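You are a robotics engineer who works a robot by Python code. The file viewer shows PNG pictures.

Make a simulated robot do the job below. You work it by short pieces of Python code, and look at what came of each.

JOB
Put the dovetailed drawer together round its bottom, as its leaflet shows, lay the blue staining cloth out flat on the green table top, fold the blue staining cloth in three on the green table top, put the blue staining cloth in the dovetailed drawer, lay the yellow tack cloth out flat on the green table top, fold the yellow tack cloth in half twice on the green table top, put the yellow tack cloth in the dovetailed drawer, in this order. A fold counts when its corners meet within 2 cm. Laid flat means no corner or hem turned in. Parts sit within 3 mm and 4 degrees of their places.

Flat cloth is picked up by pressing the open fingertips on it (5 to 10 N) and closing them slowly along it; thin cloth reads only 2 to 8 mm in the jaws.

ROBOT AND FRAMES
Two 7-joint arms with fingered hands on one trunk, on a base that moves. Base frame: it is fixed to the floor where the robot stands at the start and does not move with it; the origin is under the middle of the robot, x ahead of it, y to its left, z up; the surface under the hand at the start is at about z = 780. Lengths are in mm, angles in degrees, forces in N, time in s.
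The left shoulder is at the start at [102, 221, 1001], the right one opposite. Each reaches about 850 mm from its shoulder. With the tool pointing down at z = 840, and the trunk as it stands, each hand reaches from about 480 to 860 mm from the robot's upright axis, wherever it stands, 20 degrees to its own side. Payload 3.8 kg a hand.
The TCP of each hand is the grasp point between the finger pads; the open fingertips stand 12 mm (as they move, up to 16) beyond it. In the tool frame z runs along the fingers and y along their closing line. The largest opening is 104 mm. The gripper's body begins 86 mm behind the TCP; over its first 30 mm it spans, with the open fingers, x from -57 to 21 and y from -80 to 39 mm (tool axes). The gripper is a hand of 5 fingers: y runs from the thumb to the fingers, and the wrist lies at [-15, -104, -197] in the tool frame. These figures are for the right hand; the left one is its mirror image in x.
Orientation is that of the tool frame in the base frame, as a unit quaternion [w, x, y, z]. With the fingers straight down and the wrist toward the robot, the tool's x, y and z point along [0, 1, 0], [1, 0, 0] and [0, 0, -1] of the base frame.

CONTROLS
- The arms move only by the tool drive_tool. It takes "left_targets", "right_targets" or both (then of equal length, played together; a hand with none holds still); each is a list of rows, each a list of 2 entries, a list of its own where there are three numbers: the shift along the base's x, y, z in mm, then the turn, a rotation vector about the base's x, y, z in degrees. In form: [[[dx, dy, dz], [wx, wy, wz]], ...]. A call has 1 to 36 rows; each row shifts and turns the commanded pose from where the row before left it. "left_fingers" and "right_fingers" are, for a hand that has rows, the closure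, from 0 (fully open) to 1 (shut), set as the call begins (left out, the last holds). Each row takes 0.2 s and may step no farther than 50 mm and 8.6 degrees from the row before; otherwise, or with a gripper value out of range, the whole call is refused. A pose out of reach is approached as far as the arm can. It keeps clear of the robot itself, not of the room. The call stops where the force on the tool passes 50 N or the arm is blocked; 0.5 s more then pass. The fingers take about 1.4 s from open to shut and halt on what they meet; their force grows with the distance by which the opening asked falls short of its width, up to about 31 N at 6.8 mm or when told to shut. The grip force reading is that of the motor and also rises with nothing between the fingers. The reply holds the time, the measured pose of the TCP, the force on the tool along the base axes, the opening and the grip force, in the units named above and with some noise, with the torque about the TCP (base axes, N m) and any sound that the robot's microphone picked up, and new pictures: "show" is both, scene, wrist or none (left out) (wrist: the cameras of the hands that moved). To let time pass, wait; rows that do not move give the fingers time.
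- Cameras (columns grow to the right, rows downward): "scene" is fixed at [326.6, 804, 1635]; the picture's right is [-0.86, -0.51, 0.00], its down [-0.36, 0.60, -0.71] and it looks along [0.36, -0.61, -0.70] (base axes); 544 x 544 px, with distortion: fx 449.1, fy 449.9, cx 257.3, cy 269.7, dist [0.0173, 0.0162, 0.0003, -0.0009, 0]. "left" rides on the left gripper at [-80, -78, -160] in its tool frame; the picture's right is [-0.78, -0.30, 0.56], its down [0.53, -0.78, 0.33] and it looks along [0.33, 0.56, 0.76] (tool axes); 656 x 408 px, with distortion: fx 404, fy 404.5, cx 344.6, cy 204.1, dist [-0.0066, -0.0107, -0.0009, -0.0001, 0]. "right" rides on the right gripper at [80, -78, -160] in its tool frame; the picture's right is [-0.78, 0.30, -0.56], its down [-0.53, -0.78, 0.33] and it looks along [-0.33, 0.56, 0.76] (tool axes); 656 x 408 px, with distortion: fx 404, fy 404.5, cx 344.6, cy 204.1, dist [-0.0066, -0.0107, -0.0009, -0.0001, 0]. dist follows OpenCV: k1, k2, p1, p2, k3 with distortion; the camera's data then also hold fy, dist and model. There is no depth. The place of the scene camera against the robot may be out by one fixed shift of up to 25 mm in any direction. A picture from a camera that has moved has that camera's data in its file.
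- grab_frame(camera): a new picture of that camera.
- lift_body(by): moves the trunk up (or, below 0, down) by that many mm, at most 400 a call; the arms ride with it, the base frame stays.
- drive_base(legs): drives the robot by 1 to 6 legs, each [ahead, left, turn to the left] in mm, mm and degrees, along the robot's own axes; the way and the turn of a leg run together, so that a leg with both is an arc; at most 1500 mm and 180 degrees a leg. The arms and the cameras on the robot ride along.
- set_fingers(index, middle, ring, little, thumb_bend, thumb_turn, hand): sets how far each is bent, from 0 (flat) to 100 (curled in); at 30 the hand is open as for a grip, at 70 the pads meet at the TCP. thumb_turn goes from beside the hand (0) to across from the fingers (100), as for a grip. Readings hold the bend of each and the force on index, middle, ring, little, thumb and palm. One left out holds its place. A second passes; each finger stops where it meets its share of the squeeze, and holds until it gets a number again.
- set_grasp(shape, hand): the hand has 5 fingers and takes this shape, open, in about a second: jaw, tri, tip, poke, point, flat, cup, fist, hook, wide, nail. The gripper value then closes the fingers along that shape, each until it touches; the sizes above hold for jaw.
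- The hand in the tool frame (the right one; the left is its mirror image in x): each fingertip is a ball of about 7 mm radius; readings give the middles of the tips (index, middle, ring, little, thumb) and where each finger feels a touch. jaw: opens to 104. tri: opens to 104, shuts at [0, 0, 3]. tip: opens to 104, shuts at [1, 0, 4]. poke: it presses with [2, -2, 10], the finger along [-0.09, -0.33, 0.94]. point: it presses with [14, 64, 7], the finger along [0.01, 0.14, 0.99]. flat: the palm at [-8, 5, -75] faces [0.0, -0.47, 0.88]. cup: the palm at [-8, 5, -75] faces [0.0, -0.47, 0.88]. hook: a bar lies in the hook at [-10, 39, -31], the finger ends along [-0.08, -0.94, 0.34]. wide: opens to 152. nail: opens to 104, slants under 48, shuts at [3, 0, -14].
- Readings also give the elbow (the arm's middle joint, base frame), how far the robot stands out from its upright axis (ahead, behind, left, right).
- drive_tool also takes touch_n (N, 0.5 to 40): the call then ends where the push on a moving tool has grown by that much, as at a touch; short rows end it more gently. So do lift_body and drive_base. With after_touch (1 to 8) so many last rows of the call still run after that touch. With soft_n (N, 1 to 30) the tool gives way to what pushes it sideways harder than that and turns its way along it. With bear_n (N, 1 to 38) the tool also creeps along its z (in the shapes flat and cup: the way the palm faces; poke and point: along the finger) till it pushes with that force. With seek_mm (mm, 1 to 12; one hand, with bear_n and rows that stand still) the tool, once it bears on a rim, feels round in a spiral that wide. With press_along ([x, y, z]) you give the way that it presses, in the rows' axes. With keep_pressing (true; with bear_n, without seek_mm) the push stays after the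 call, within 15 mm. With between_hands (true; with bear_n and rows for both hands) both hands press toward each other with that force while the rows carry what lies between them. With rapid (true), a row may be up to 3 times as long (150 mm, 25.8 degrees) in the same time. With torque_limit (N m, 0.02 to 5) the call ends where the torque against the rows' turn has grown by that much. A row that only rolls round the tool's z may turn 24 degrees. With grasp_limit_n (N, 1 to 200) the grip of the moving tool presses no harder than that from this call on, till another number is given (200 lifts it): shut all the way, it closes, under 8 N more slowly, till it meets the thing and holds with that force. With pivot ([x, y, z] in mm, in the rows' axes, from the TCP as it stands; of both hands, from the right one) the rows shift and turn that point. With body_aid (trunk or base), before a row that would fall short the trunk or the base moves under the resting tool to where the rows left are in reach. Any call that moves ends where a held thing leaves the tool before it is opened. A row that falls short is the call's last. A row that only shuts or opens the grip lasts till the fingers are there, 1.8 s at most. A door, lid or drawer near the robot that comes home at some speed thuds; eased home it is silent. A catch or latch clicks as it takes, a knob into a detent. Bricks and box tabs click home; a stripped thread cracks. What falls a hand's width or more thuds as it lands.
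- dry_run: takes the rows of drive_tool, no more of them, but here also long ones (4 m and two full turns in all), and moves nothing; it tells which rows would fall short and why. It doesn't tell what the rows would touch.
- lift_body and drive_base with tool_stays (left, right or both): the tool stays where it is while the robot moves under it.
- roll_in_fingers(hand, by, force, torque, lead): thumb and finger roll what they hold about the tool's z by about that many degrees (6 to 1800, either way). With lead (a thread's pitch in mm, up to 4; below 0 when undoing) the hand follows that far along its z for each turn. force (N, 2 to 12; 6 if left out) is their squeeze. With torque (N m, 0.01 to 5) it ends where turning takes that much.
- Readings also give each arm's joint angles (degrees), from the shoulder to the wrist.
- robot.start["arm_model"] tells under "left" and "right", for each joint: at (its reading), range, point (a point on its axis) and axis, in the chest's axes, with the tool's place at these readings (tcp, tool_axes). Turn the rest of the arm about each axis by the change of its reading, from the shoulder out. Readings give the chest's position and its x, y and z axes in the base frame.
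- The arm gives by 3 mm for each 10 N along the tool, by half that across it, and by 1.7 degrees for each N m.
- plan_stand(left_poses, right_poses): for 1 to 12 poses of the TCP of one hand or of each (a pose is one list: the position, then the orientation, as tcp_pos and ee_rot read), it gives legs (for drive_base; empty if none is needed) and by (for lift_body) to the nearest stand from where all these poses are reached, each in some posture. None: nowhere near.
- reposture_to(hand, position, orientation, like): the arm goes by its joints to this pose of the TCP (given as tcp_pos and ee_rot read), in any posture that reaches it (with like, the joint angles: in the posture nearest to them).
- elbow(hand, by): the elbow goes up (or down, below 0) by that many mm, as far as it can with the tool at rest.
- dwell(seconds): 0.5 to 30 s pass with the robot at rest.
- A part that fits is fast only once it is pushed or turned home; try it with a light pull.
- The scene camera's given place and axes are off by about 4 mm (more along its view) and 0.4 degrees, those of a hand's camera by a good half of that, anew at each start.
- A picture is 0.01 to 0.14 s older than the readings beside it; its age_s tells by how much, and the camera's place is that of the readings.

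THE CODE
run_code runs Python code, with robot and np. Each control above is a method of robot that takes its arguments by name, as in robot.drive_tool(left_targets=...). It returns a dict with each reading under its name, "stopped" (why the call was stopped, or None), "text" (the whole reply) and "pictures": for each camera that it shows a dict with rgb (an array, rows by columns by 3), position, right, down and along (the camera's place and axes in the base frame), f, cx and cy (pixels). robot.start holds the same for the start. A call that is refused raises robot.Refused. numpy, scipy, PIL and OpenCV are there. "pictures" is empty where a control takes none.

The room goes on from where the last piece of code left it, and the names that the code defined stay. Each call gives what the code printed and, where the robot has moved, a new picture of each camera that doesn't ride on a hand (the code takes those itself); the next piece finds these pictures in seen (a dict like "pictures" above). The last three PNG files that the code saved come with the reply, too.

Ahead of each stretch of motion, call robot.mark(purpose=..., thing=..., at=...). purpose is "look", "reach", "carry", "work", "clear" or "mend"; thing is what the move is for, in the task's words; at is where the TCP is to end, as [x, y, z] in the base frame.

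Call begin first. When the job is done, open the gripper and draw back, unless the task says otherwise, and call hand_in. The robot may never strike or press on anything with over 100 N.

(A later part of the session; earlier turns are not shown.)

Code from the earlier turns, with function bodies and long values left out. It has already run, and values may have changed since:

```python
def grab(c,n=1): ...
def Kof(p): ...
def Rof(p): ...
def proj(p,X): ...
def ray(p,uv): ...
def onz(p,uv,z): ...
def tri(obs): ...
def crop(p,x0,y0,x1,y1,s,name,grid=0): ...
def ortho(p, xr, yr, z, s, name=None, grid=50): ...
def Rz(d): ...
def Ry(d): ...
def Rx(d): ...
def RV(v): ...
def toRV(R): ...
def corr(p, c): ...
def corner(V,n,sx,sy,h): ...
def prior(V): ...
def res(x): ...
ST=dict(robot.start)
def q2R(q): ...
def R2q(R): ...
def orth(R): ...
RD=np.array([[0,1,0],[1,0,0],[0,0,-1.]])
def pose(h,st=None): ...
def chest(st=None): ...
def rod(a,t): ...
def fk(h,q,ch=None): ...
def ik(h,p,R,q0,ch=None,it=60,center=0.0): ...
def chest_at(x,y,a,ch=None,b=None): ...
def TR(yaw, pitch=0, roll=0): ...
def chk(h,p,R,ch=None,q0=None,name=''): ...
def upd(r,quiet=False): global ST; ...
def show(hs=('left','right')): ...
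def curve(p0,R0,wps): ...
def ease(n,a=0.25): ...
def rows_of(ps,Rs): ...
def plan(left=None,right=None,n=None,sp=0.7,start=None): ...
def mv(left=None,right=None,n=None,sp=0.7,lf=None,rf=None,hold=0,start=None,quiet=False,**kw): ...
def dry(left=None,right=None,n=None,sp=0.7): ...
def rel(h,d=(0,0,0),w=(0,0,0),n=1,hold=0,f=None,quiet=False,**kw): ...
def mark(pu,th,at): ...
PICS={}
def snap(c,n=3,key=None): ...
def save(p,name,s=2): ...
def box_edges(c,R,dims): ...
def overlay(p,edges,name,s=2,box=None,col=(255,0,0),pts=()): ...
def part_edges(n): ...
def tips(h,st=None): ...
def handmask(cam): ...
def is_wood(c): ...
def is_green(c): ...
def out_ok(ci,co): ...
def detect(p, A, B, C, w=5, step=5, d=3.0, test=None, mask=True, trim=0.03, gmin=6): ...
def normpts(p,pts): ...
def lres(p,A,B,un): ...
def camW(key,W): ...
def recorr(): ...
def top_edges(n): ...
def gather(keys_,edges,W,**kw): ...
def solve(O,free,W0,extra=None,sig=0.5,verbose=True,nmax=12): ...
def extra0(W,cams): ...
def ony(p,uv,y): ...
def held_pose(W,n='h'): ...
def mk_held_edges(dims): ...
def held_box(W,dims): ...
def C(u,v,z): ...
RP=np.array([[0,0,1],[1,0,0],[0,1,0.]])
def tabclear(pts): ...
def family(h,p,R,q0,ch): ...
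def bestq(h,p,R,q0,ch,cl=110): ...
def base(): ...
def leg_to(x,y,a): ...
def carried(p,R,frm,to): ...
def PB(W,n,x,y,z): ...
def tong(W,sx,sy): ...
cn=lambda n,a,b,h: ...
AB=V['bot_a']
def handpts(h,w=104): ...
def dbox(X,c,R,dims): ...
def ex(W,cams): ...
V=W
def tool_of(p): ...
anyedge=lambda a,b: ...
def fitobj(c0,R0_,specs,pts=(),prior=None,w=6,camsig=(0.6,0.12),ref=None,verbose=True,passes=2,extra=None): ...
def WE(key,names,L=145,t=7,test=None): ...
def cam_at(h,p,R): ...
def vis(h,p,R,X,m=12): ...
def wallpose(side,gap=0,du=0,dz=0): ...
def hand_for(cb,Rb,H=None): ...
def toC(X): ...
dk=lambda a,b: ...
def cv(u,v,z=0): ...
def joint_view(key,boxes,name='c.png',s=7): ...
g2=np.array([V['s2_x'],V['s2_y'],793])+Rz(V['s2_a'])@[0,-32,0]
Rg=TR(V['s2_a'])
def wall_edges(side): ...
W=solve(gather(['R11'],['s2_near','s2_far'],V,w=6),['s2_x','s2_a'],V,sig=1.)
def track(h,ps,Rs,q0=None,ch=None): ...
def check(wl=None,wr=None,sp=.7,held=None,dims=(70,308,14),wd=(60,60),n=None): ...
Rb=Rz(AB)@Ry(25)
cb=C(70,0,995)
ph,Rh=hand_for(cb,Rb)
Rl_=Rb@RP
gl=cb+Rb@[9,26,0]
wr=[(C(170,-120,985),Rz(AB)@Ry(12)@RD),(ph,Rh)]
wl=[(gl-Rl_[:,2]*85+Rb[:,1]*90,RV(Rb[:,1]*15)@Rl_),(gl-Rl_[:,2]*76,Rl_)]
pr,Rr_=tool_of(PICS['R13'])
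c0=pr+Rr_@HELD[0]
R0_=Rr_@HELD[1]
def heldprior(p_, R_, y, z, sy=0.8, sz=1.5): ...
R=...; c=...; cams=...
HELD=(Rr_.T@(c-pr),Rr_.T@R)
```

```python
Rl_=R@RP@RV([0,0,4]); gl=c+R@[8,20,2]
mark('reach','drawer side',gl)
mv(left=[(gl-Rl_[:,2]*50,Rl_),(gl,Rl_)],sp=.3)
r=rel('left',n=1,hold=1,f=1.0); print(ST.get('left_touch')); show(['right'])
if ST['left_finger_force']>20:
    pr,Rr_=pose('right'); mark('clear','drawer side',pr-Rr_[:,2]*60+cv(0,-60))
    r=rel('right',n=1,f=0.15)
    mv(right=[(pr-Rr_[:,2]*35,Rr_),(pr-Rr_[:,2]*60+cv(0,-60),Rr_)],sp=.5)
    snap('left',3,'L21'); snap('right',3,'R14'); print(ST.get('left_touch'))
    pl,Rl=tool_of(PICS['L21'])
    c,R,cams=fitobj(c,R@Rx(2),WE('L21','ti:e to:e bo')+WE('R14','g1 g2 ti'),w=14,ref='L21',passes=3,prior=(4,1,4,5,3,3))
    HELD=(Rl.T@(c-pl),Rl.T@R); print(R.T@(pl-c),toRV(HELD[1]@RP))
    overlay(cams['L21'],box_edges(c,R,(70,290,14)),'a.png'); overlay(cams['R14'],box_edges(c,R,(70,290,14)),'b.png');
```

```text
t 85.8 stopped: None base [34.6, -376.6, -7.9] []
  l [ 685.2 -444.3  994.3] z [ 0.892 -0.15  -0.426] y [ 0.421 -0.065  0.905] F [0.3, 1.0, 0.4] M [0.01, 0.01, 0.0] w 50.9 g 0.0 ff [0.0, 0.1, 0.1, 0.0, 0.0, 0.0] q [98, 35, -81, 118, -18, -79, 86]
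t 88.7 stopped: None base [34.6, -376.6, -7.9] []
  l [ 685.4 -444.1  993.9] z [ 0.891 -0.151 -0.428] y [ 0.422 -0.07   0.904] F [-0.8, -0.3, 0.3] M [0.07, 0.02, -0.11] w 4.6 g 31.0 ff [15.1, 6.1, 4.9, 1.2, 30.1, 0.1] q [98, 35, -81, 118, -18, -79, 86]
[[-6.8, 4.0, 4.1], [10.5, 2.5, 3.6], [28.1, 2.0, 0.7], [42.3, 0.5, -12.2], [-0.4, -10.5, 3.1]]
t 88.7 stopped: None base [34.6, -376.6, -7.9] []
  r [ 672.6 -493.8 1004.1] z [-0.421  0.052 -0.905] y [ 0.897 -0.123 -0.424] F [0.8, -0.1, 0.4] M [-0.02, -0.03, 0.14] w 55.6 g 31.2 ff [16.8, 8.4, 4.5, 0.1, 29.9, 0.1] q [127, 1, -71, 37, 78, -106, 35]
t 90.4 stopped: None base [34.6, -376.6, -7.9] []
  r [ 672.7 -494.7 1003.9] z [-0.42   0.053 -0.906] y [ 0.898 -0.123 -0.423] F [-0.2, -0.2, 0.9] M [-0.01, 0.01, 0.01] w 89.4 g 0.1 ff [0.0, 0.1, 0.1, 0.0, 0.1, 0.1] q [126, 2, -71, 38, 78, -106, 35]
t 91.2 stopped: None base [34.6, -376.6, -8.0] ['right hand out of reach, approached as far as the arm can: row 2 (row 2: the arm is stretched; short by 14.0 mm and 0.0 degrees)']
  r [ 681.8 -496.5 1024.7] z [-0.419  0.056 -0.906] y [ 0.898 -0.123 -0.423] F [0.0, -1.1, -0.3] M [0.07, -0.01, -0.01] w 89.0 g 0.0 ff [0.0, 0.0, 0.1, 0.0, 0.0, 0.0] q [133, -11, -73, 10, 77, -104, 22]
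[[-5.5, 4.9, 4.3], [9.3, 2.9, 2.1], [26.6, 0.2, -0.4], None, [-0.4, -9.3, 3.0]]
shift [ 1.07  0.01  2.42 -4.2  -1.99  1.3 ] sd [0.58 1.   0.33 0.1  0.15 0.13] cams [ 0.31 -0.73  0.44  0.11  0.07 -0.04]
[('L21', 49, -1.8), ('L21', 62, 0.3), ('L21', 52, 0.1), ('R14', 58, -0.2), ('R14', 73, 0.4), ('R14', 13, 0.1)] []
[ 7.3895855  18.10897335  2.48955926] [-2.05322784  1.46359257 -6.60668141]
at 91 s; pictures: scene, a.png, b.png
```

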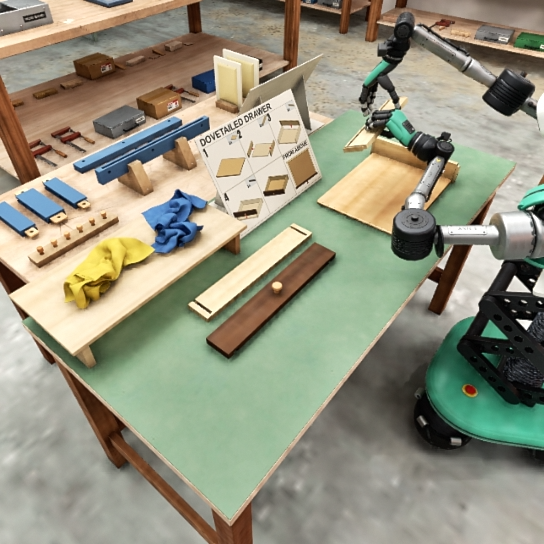

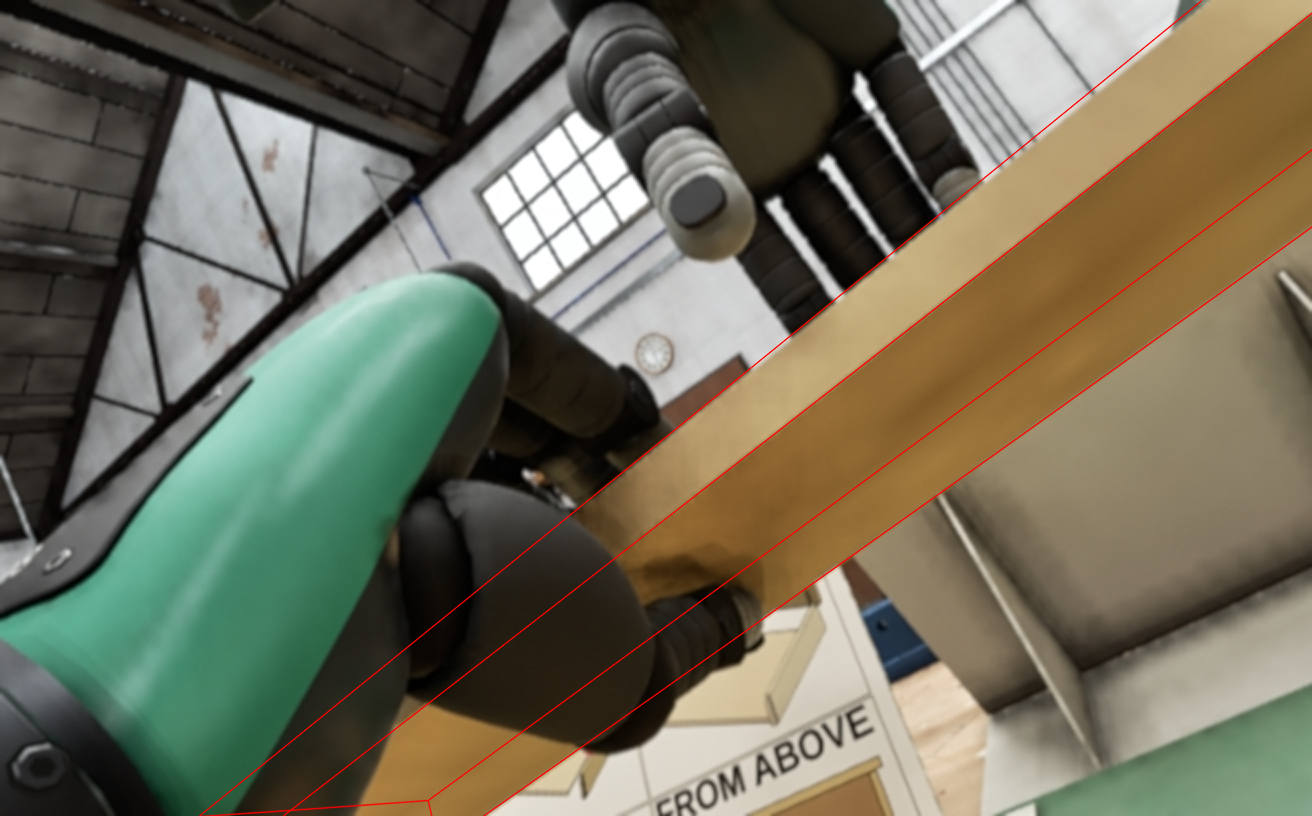

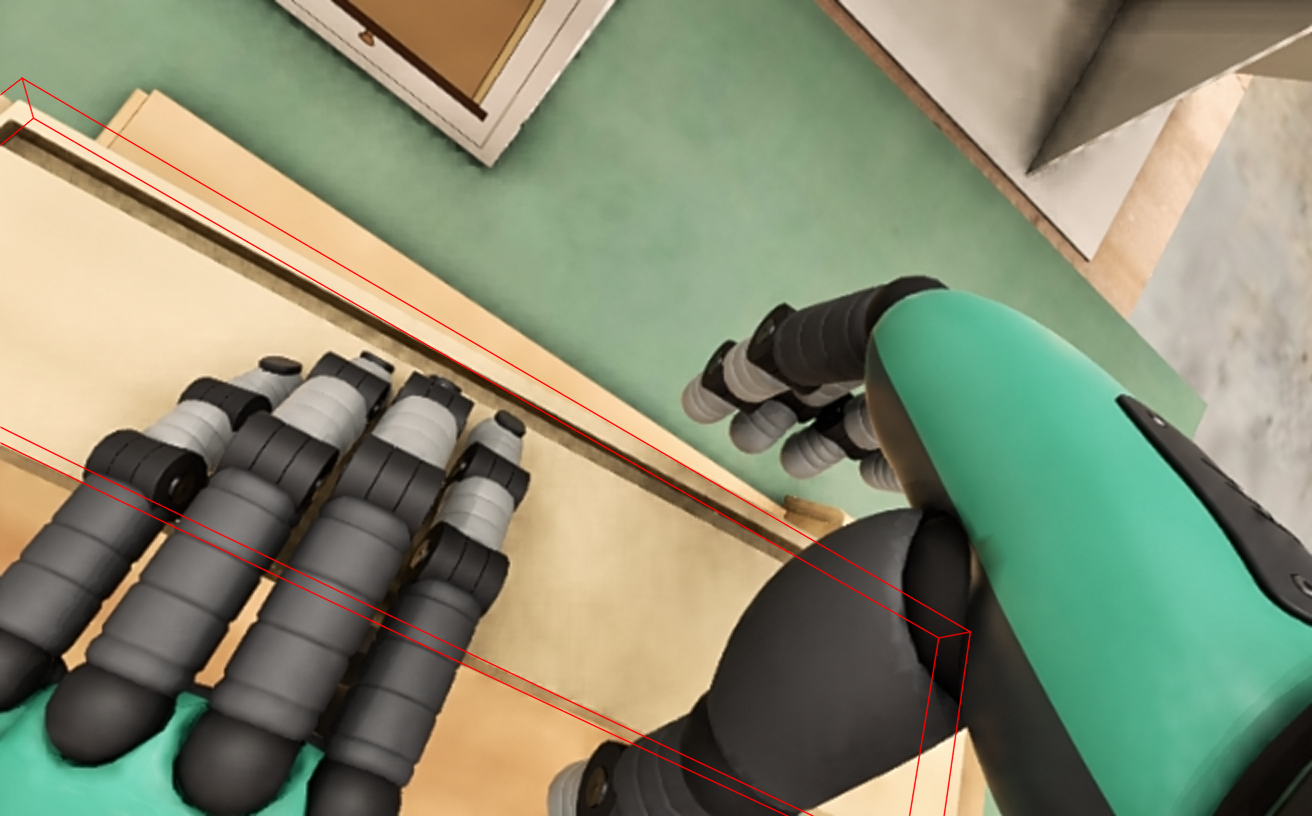

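```python
dk=lambda a,b: a.sum()>b.sum()+40 and a[0]>100
c,R,cams=fitobj(c+R@[-3,0,0],R,WE('L21','ti:e to:e bo')+WE('R14','g1 g2 ti',test=dk),[('R14',(35,145,7),(9,49.5),1),('R14',(29.6,143,7),(5.5,59.5),1)],w=8,ref='L21',passes=3,prior=(4,3,4,5,3,3))
HELD=(Rl.T@(c-pl),Rl.T@R); print(R.T@(pl-c),toRV(HELD[1]@RP))
overlay(cams['L21'],box_edges(c,R,(70,290,14)),'a.png'); overlay(cams['R14'],box_edges(c,R,(70,290,14)),'b.png');
print(((tips('right')-c)@R).round(0))
```

```text
shift [ 2.61 -2.09 -0.3  -0.73  0.19  1.31] sd [0.58 0.84 0.3  0.09 0.14 0.12] cams [ 0.51 -0.92 -0.31  0.15  0.06 -0.01]
[('L21', 48, -1.4), ('L21', 70, 0.3), ('L21', 61, 0.1), ('R14', 72, 0.2), ('R14', 63, -0.3), ('R14', 23, 0.1)] [[0.2, 0.3], [-0.4, -0.1]]
[ 8.22813505 19.9766995   3.0669286 ] [-1.79636018  2.74615688 -7.36112173]
[[ 49. -31.  21.]
 [ 50. -47.  20.]
 [ 49. -64.  21.]
 [ 48. -80.  35.]
 [-55. -33.  24.]]
at 91 s; pictures: a.png, b.png
```

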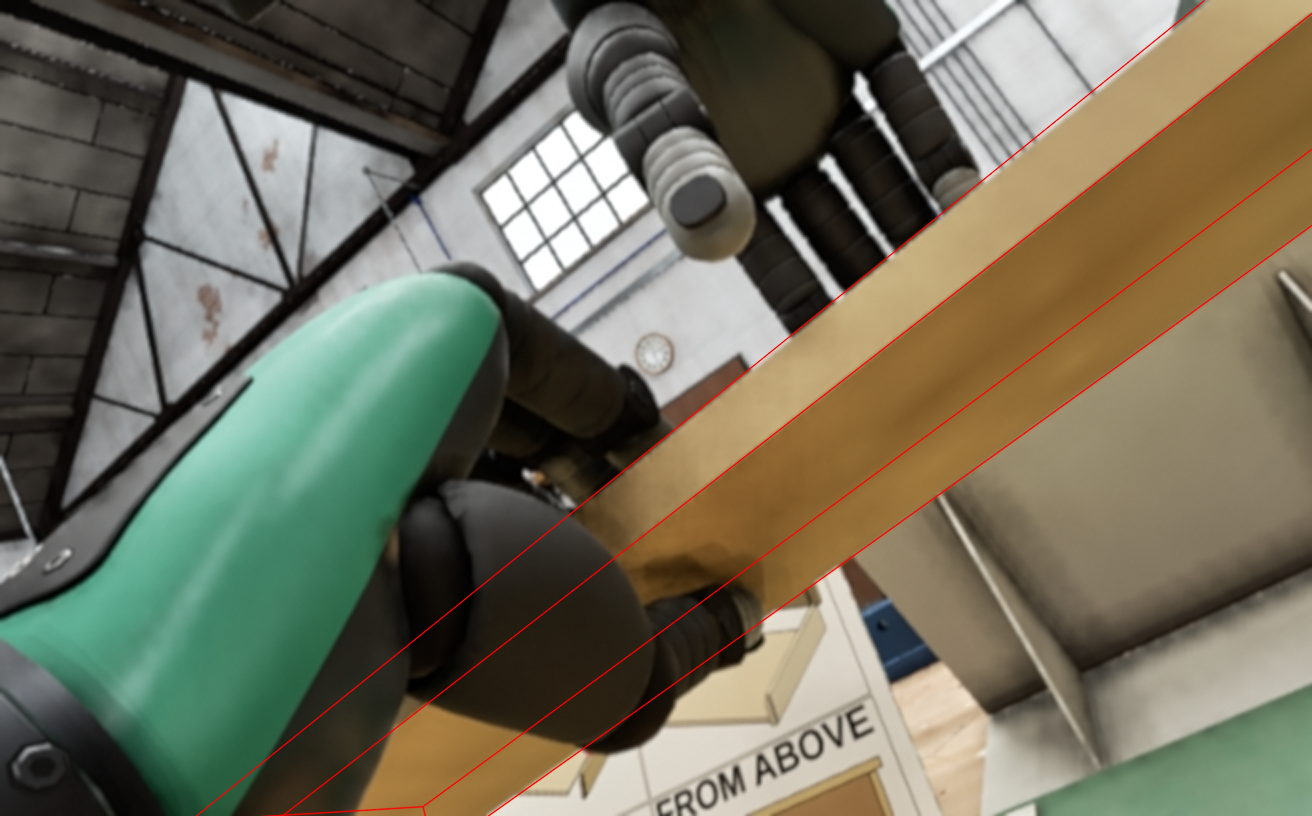

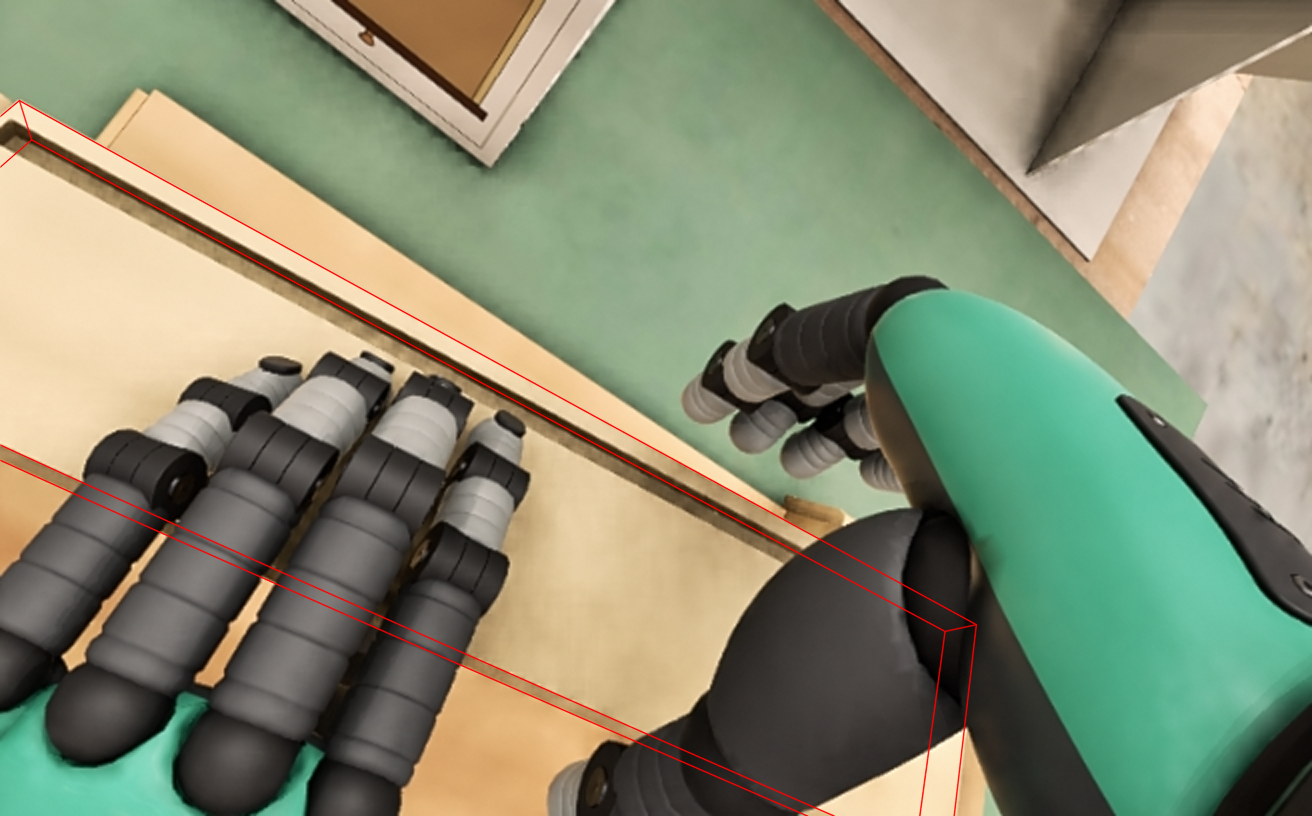

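```python
pl,Rl=pose('left'); pr,Rr_=pose('right')
pH=C(-70,55,812); RH=TR(AB+54,8)
pw,Rw=hand_for(*wallpose('L',16,0,6))
wl=[(pl-R[:,2]*35+cv(0,50),Rl),(pw+[0,0,90]+cv(0,-10),RV([0,0,8])@Rw),(pw,Rw)]
wr=[(pr+cv(-15,-45,5),RV(np.array(cv(0,-1))*8)@Rr_),(C(-20,-50,960),TR(AB+25,0)),(C(-55,20,880),TR(AB+45,5)),(pH,RH)]
tj=check(wl,wr,.65,'left',wd=(10,60)); r=dry(wl,wr,sp=.65)
```

```text
left rows 30 maxerr 0 min margin 14 elbow clear 162 end q [ 118.   47. -101.   73.  132.  -80.  -75.] [ 411.   -9. 1024.]
right rows 30 maxerr 162 min margin 0 elbow clear 224 end q [112. -23. -90.   2. 116. -77. -36.] [ 383. -506. 1009.]
hand-hand [46, 57, 76, 99, 124, 142, 154, 165, 170, 173, 175, 174, 171, 168, 165, 162, 158, 151, 143, 133, 125, 117, 112, 109, 108, 107, 103, 99, 98, 97, 97]
hand-board [13, 17, 24, 32, 40, 48, 55, 63, 70, 75, 81, 86, 92, 97, 104, 110, 118, 123, 123, 120, 117, 114, 111, 109, 109, 109, 109, 108, 108, 108, 107]
board low z [961, 957, 949, 940, 930, 929, 928, 926, 915, 905, 897, 890, 884, 880, 876, 874, 872, 871, 871, 871, 872, 873, 874, 875, 876, 870, 849, 826, 807, 794, 786]
30 rows; every row is in reach
left fingertips at the last pose, as now bent (base frame): [[645.0, -258.0, 808.0], [662.0, -260.0, 808.0], [678.0, -263.0, 810.0], [692.0, -266.0, 821.0], [655.0, -237.0, 809.0]]
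right fingertips at the last pose, as now bent (base frame): [[575.0, -347.0, 815.0], [587.0, -358.0, 815.0], [599.0, -370.0, 819.0], [606.0, -382.0, 835.0], [507.0, -425.0, 802.0]]
at 91 s; pictures: scene
```

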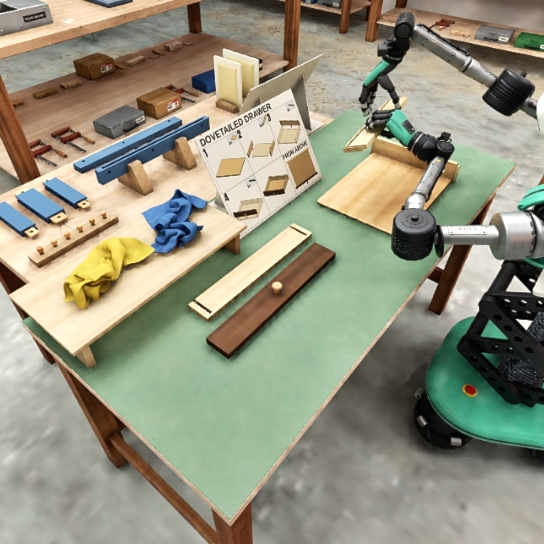

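```python
mark('carry','drawer side',hand_for(*wallpose('L'))[0])
r=mv(wl,wr,sp=.65,rf=0.9)
if not r['stopped'] and np.linalg.norm(pose('right')[0]-pH)<4:
    mark('work','drawer bottom',pose('right')[0]-[0,0,7])
    r=rel('right',n=5,bear_n=8,press_along=[0,0,-1],keep_pressing=True)
    mark('carry','drawer side',hand_for(*wallpose('L'))[0])
    dz=pose('left')[0][2]-hand_for(*wallpose('L'))[0][2]
    r=rel('left',cv(0,-3,-dz-2.5),n=6,touch_n=4.5)
    pl,Rl=pose('left'); E=box_edges(pl+Rl@HELD[0],Rl@HELD[1],(70,290,14))+part_edges('bot')
    overlay(snap('left',4,'L22'),E,'a.png'); overlay(snap('right',6,'R15'),E,'b.png'); joint_view('R15',[(80,0,180,90),(420,55,520,145)])
```

```text
t 97.6 stopped: None base [34.6, -376.6, -7.9] []
  l [ 652.3 -249.6  811.1] z [-0.041  0.042 -0.998] y [-0.26  -0.965 -0.03 ] F [0.7, -0.3, -0.2] M [0.02, -0.04, -0.02] w 3.6 g 30.4 ff [16.6, 7.0, 5.4, 0.2, 29.0, 0.1] q [116, 48, -98, 73, 130, -81, -75]
  r [ 542.8 -387.8  810.5] z [ 0.096  0.095 -0.991] y [0.687 0.714 0.135] F [0.1, 0.2, 0.4] M [0.0, -0.01, 0.0] w 10.6 g 0.1 ff [0.1, 0.1, 0.1, 0.1, 0.0, 0.1] q [97, 36, -78, 118, 62, -59, 30]
t 98.8 stopped: None base [34.5, -376.7, -8.0] []
  r [ 541.1 -387.8  805.5] z [ 0.099  0.096 -0.99 ] y [0.685 0.715 0.137] F [-1.6, -1.9, 10.3] M [-0.09, 0.12, -0.02] w 9.4 g 0.1 ff [0.0, 0.1, 0.0, 0.1, 9.6, 0.1] q [96, 36, -78, 118, 61, -58, 30]
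t 100.2 stopped: None base [34.6, -376.6, -7.9] []
  l [ 651.4 -253.5  807. ] z [-0.039  0.039 -0.998] y [-0.262 -0.965 -0.028] F [1.7, 1.2, 3.0] M [0.02, 0.04, -0.03] w 3.6 g 31.1 ff [16.5, 6.5, 5.8, 0.2, 30.8, 0.0] q [116, 48, -98, 73, 130, -80, -75]
at 100 s; pictures: scene, a.png, b.png, c.png
```

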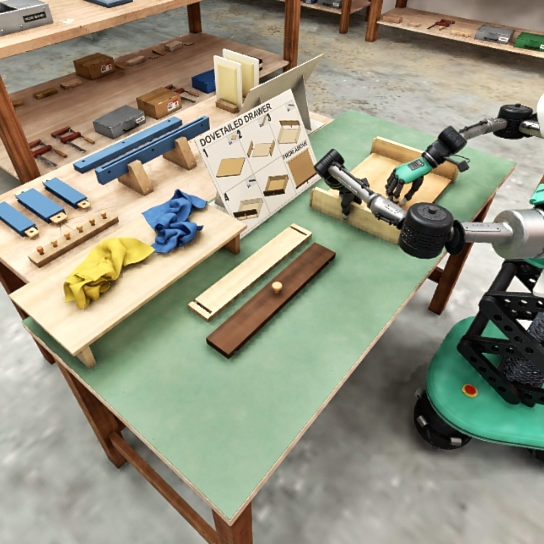

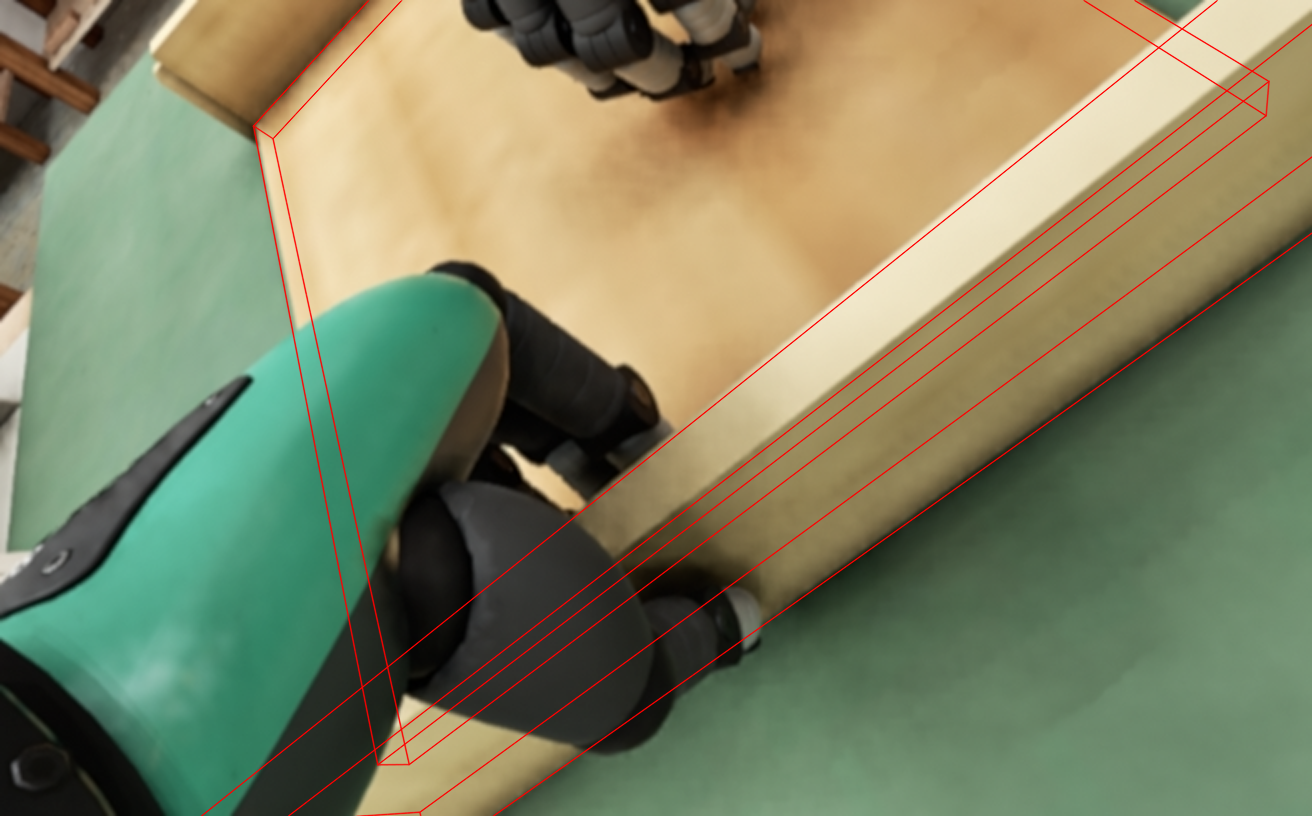

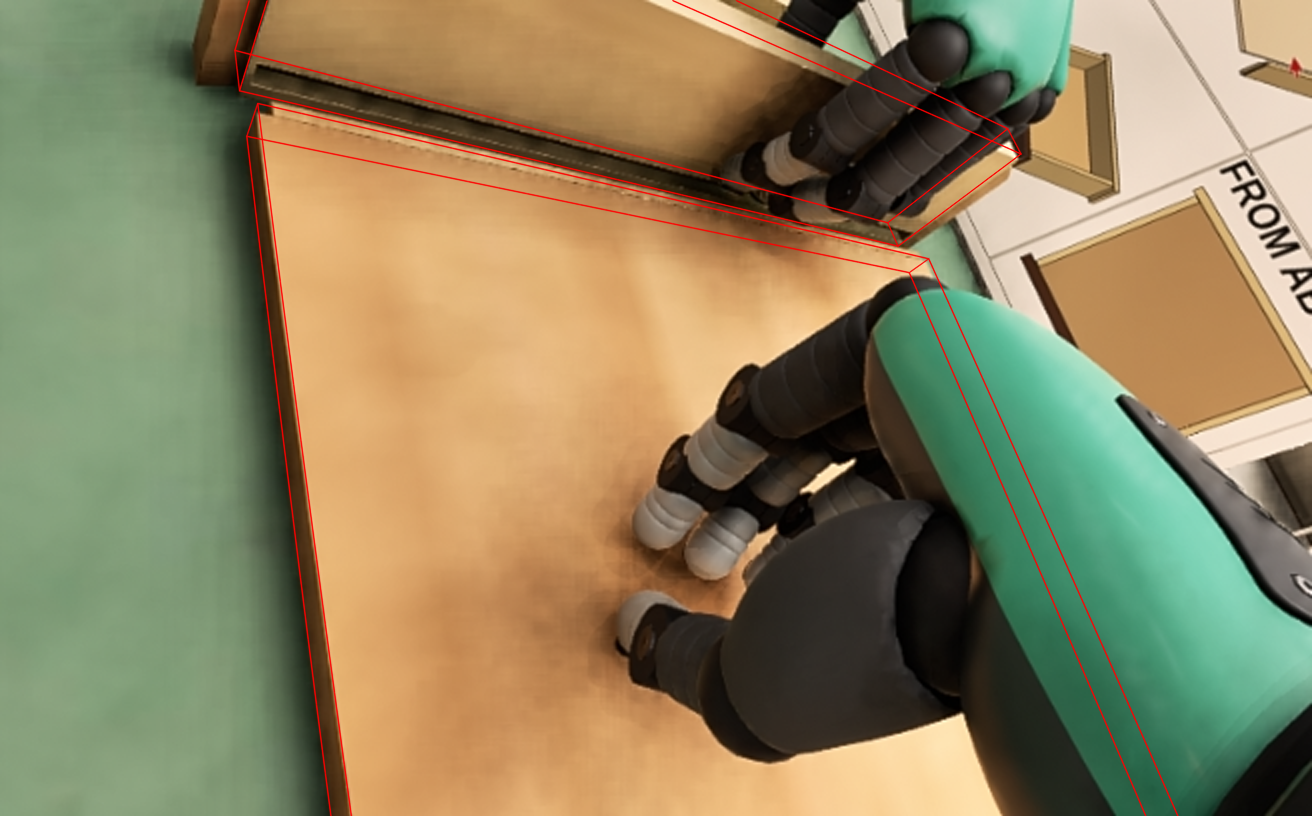

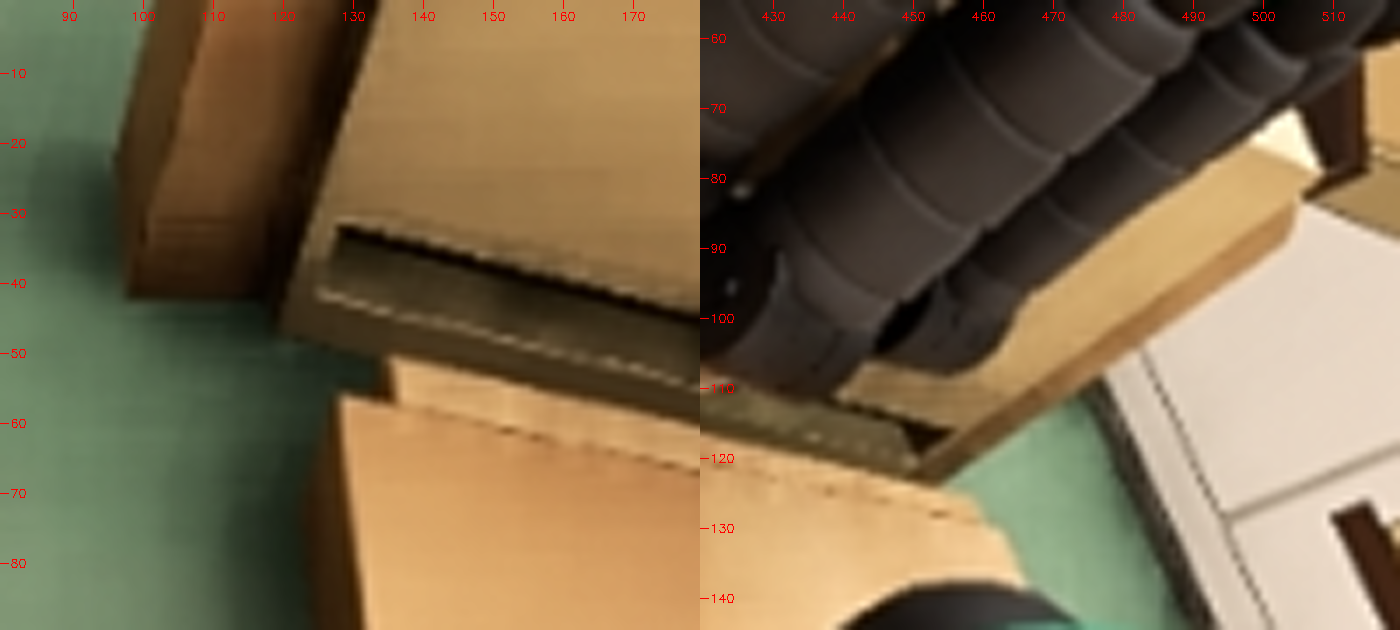

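```python
K=PICS['R15']
for nm,uv,z in [('tongue near',(135.2,50.2),791.7),('bot corner',(128,56),792),('tongue root',(136,57.5),792),('groove up near',(127.7,31.8),792.3),('groove lo near',(124.8,41),785.4),('side foot near',(118.7,47),780),('groove far',(455.5,116),792.3),('groove lo far',(450.5,121.5),785.4),('tongue far',(457.5,125.3),791.7),('bot far',(462.5,130.3),792),('top far',(508.5,79),850)]:
    print(nm,toC(onz(K,[uv],z))[0].round(1))
cb,Rb=wallpose('L',14)
c,R,cams=fitobj(cb,Rb,WE('L22','ti:e to:e bo')+WE('R15','g2',test=dk),[('R15',(22.7,-143,7),(127.7,31.8)),('R15',(22.7,143,7),(455.5,116)),('R15',(29.6,-143,7),(124.8,41)),('R15',(-35,145,7),(508.5,79),1)],w=8,ref='R15',passes=3,extra=lambda c,R,cams:[((c+R@[35,y,0])[2]-780)/1 for y in(-145,145)])
print(toC(c),toRV(R@Rb.T)@Rz(AB))
```

```text
tongue near [-141.7  187.   791.7]
bot corner [-145.4  181.9  792. ]
tongue root [-141.9  182.   792. ]
groove up near [-144.3  197.5  792.3]
groove lo near [-144.1  197.9  785.4]
side foot near [-145.9  198.3  780. ]
groove far [139.5 198.7 792.3]
groove lo far [139.4 197.1 785.4]
tongue far [136.7 188.  791.7]
bot far [141.2 182.8 792. ]
top far [139.3 196.4 850. ]
shift [ 1.01 -1.01  0.1  -0.28  0.67 -0.07] sd [0.32 0.23 0.35 0.1  0.17 0.1 ] cams [-0.14  0.11 -0.78 -0.01  0.03 -0.01]
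[('L22', 50, -0.2), ('L22', 71, 0.2), ('L22', 59, 0.1), ('R15', 38, -0.1)] [[0.2, -0.5], [0.2, -0.1], [-0.1, 0.0], [0.4, -0.7]]
[[ -1.00669455 205.8968927  814.29082727]] [0.67436538 0.0742207  0.27696832]
at 100 s; pictures: none, as the robot has not moved
```

```python
mark('work','drawer side',pose('left')[0]+cv(0,-16))
rows=[[cv(.2,-3),[0,0,0]]]*2+[[cv(0,-2.5),[0,0,0]]]*2+[[cv(0,-1.5),[0,0,0]]]*7
r=upd(robot.drive_tool(left_targets=rows,touch_n=8)); print(toC(pose('left')[0]))
save(snap('right',6,'R16'),'b.png'); joint_view('R16',[(80,0,180,90),(420,55,520,145)]); save(snap('left',3,'L23'),'a.png')
```

```text
t 103.0 stopped: stopped in row 11 (left hand): the force on the tool changed by as much as was asked; the commanded pose now lies on the row's line, as far along as the tool got base [34.6, -376.7, -8.0] []
  l [ 649.4 -268.8  807.7] z [-0.04   0.048 -0.998] y [-0.255 -0.966 -0.036] F [0.1, 3.2, 2.7] M [0.05, 0.03, 0.0] w 3.1 g 31.2 ff [16.5, 5.2, 5.6, 0.0, 30.7, 0.0] q [117, 46, -100, 74, 131, -78, -73]
  r [ 542.8 -387.3  806.9] z [ 0.101  0.097 -0.99 ] y [0.685 0.715 0.14 ] F [0.3, -1.9, 8.7] M [-0.11, 0.12, 0.02] w 10.5 g 0.0 ff [0.0, 0.0, 0.1, 0.0, 8.3, 0.0] q [96, 36, -78, 118, 61, -58, 30]
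[[ 19.57913792 188.52188049 807.7       ]]
at 103 s; pictures: scene, b.png, c.png, a.png
```

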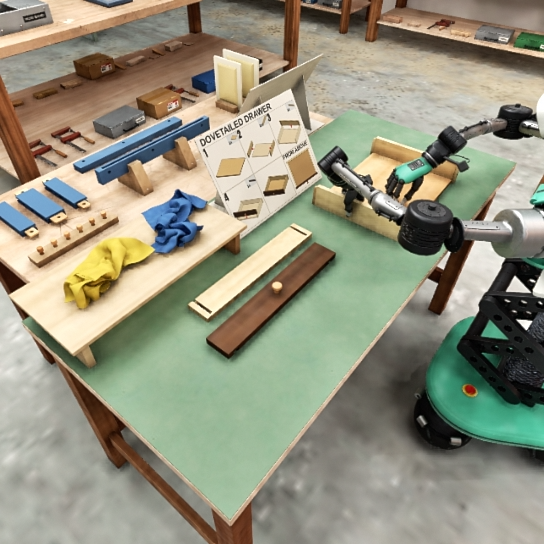

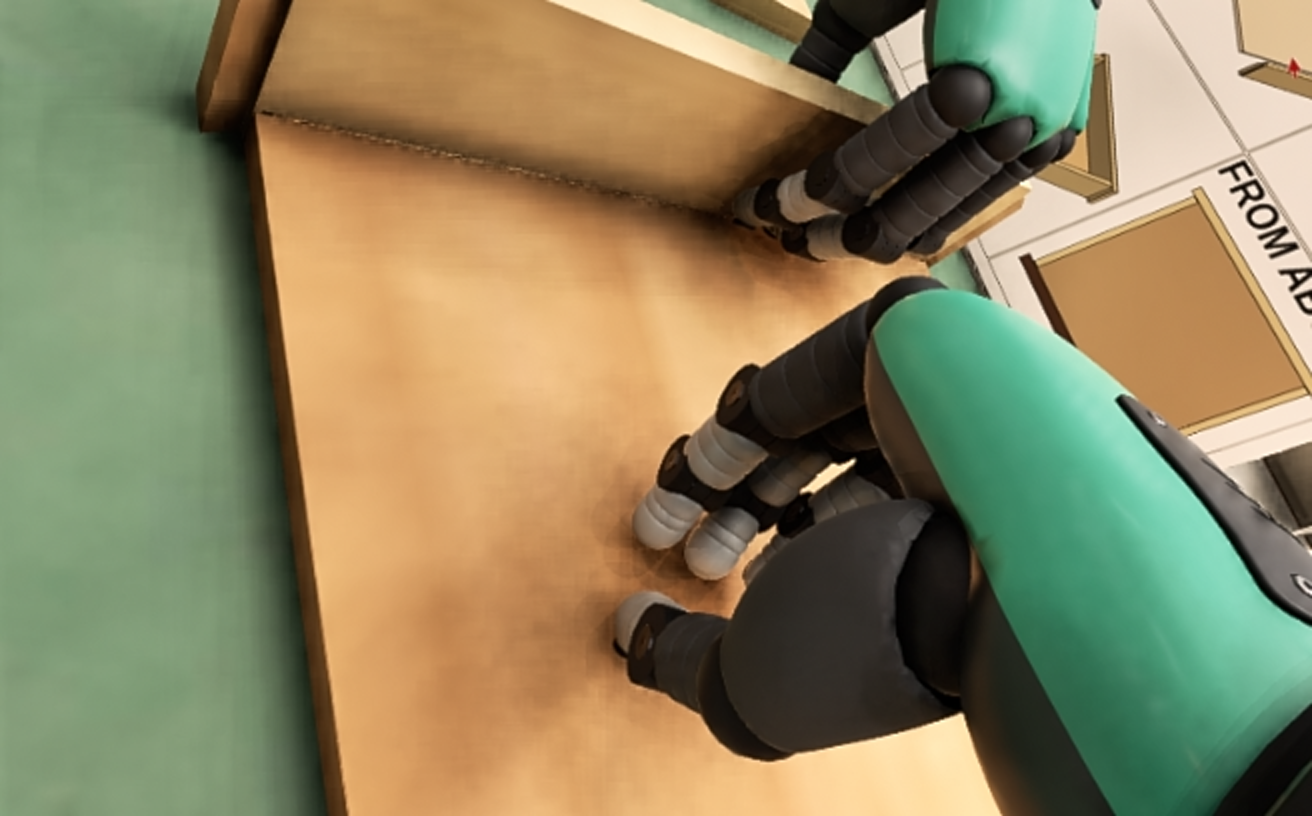

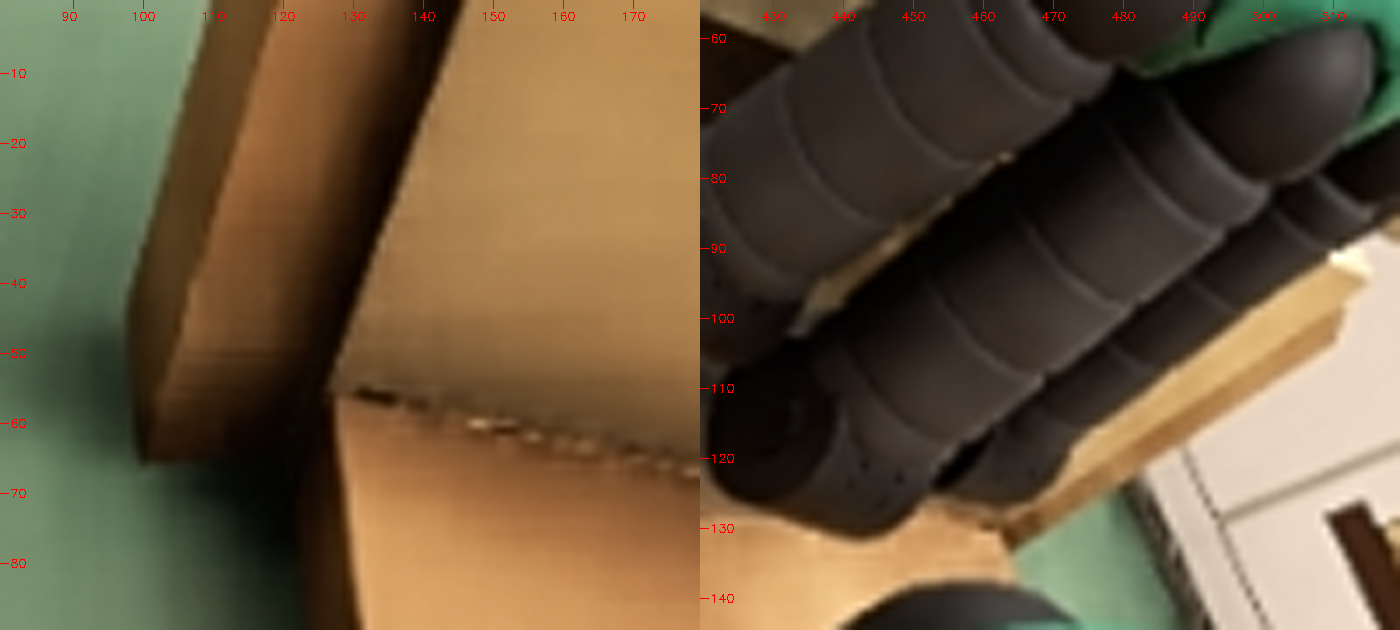

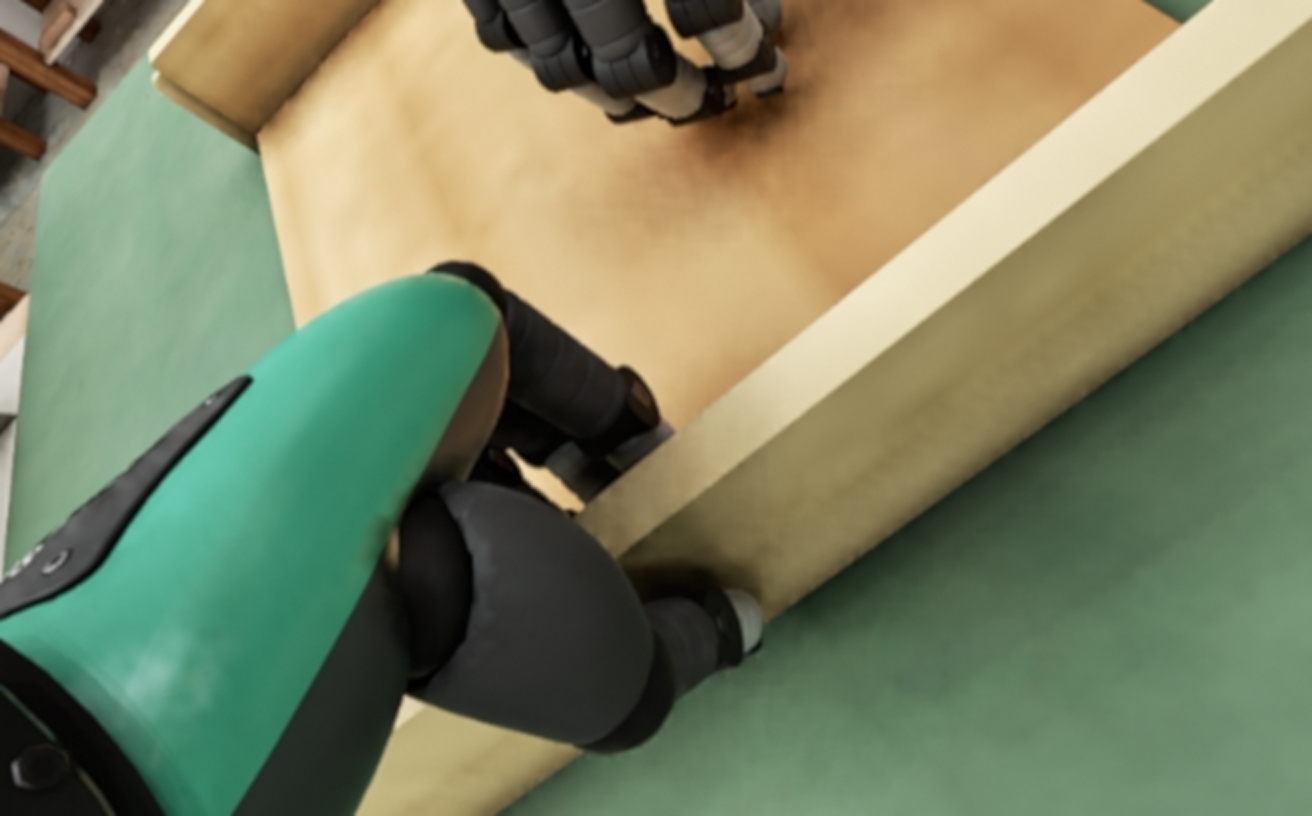

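```python
mark('clear','drawer side',pose('left')[0]+[0,0,120])
r=rel('left',cv(0,1.0,0.5),n=1)
r=rel('left',n=1,f=0.55)
snap('right',4,'R17'); snap('left',4,'L24')
pl,Rl=pose('left'); pr,Rr_=pose('right')
mv(left=[(pl+[0,0,70],Rl),(pl+[0,0,130]+cv(0,20),RV([0,0,15])@Rl)],right=[(pr+[0,0,70],Rr_),(C(-70,0,930),TR(AB+50,8))],sp=.6)
E=part_edges('bot')+wall_edges('L')+wall_edges('R')
overlay(snap('right',6,'R18'),E,'a.png'); overlay(snap('left',6,'L25'),E,'b.png'); joint_view('R17',[(80,0,180,90),(420,55,520,145)])
```

```text
t 103.3 stopped: None base [34.6, -376.7, -8.0] []
  l [ 649.5 -268.8  807.6] z [-0.042  0.046 -0.998] y [-0.255 -0.966 -0.034] F [-0.3, 3.6, 4.8] M [0.06, 0.01, 0.0] w 3.1 g 31.0 ff [16.6, 5.4, 5.7, 0.1, 30.9, 0.0] q [117, 46, -100, 74, 131, -78, -73]
t 106.4 stopped: None base [34.6, -376.6, -7.9] []
  l [ 650.4 -268.5  806.1] z [-0.041  0.044 -0.998] y [-0.257 -0.966 -0.032] F [0.3, -0.1, 0.2] M [-0.02, 0.03, -0.01] w 46.8 g 0.1 ff [0.1, 0.0, 0.0, 0.0, 0.0, 0.1] q [117, 46, -100, 74, 131, -78, -73]
t 108.3 stopped: None base [34.6, -376.6, -7.9] []
  l [ 654.  -249.   934.4] z [-0.046  0.03  -0.998] y [-0.001 -1.    -0.03 ] F [0.2, 0.7, 0.1] M [0.0, -0.01, 0.0] w 46.8 g 0.0 ff [0.0, 0.0, 0.1, 0.1, 0.0, 0.0] q [130, 50, -98, 76, 131, -83, -54]
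  r [ 536.3 -444.1  924.2] z [ 0.106  0.097 -0.99 ] y [0.73  0.668 0.144] F [0.1, 0.1, 0.7] M [0.02, -0.01, -0.02] w 8.7 g 0.0 ff [0.0, 0.1, 0.1, 0.0, 0.1, 0.0] q [106, 43, -67, 120, 78, -69, 27]
at 108 s; pictures: scene, a.png, b.png, c.png
```

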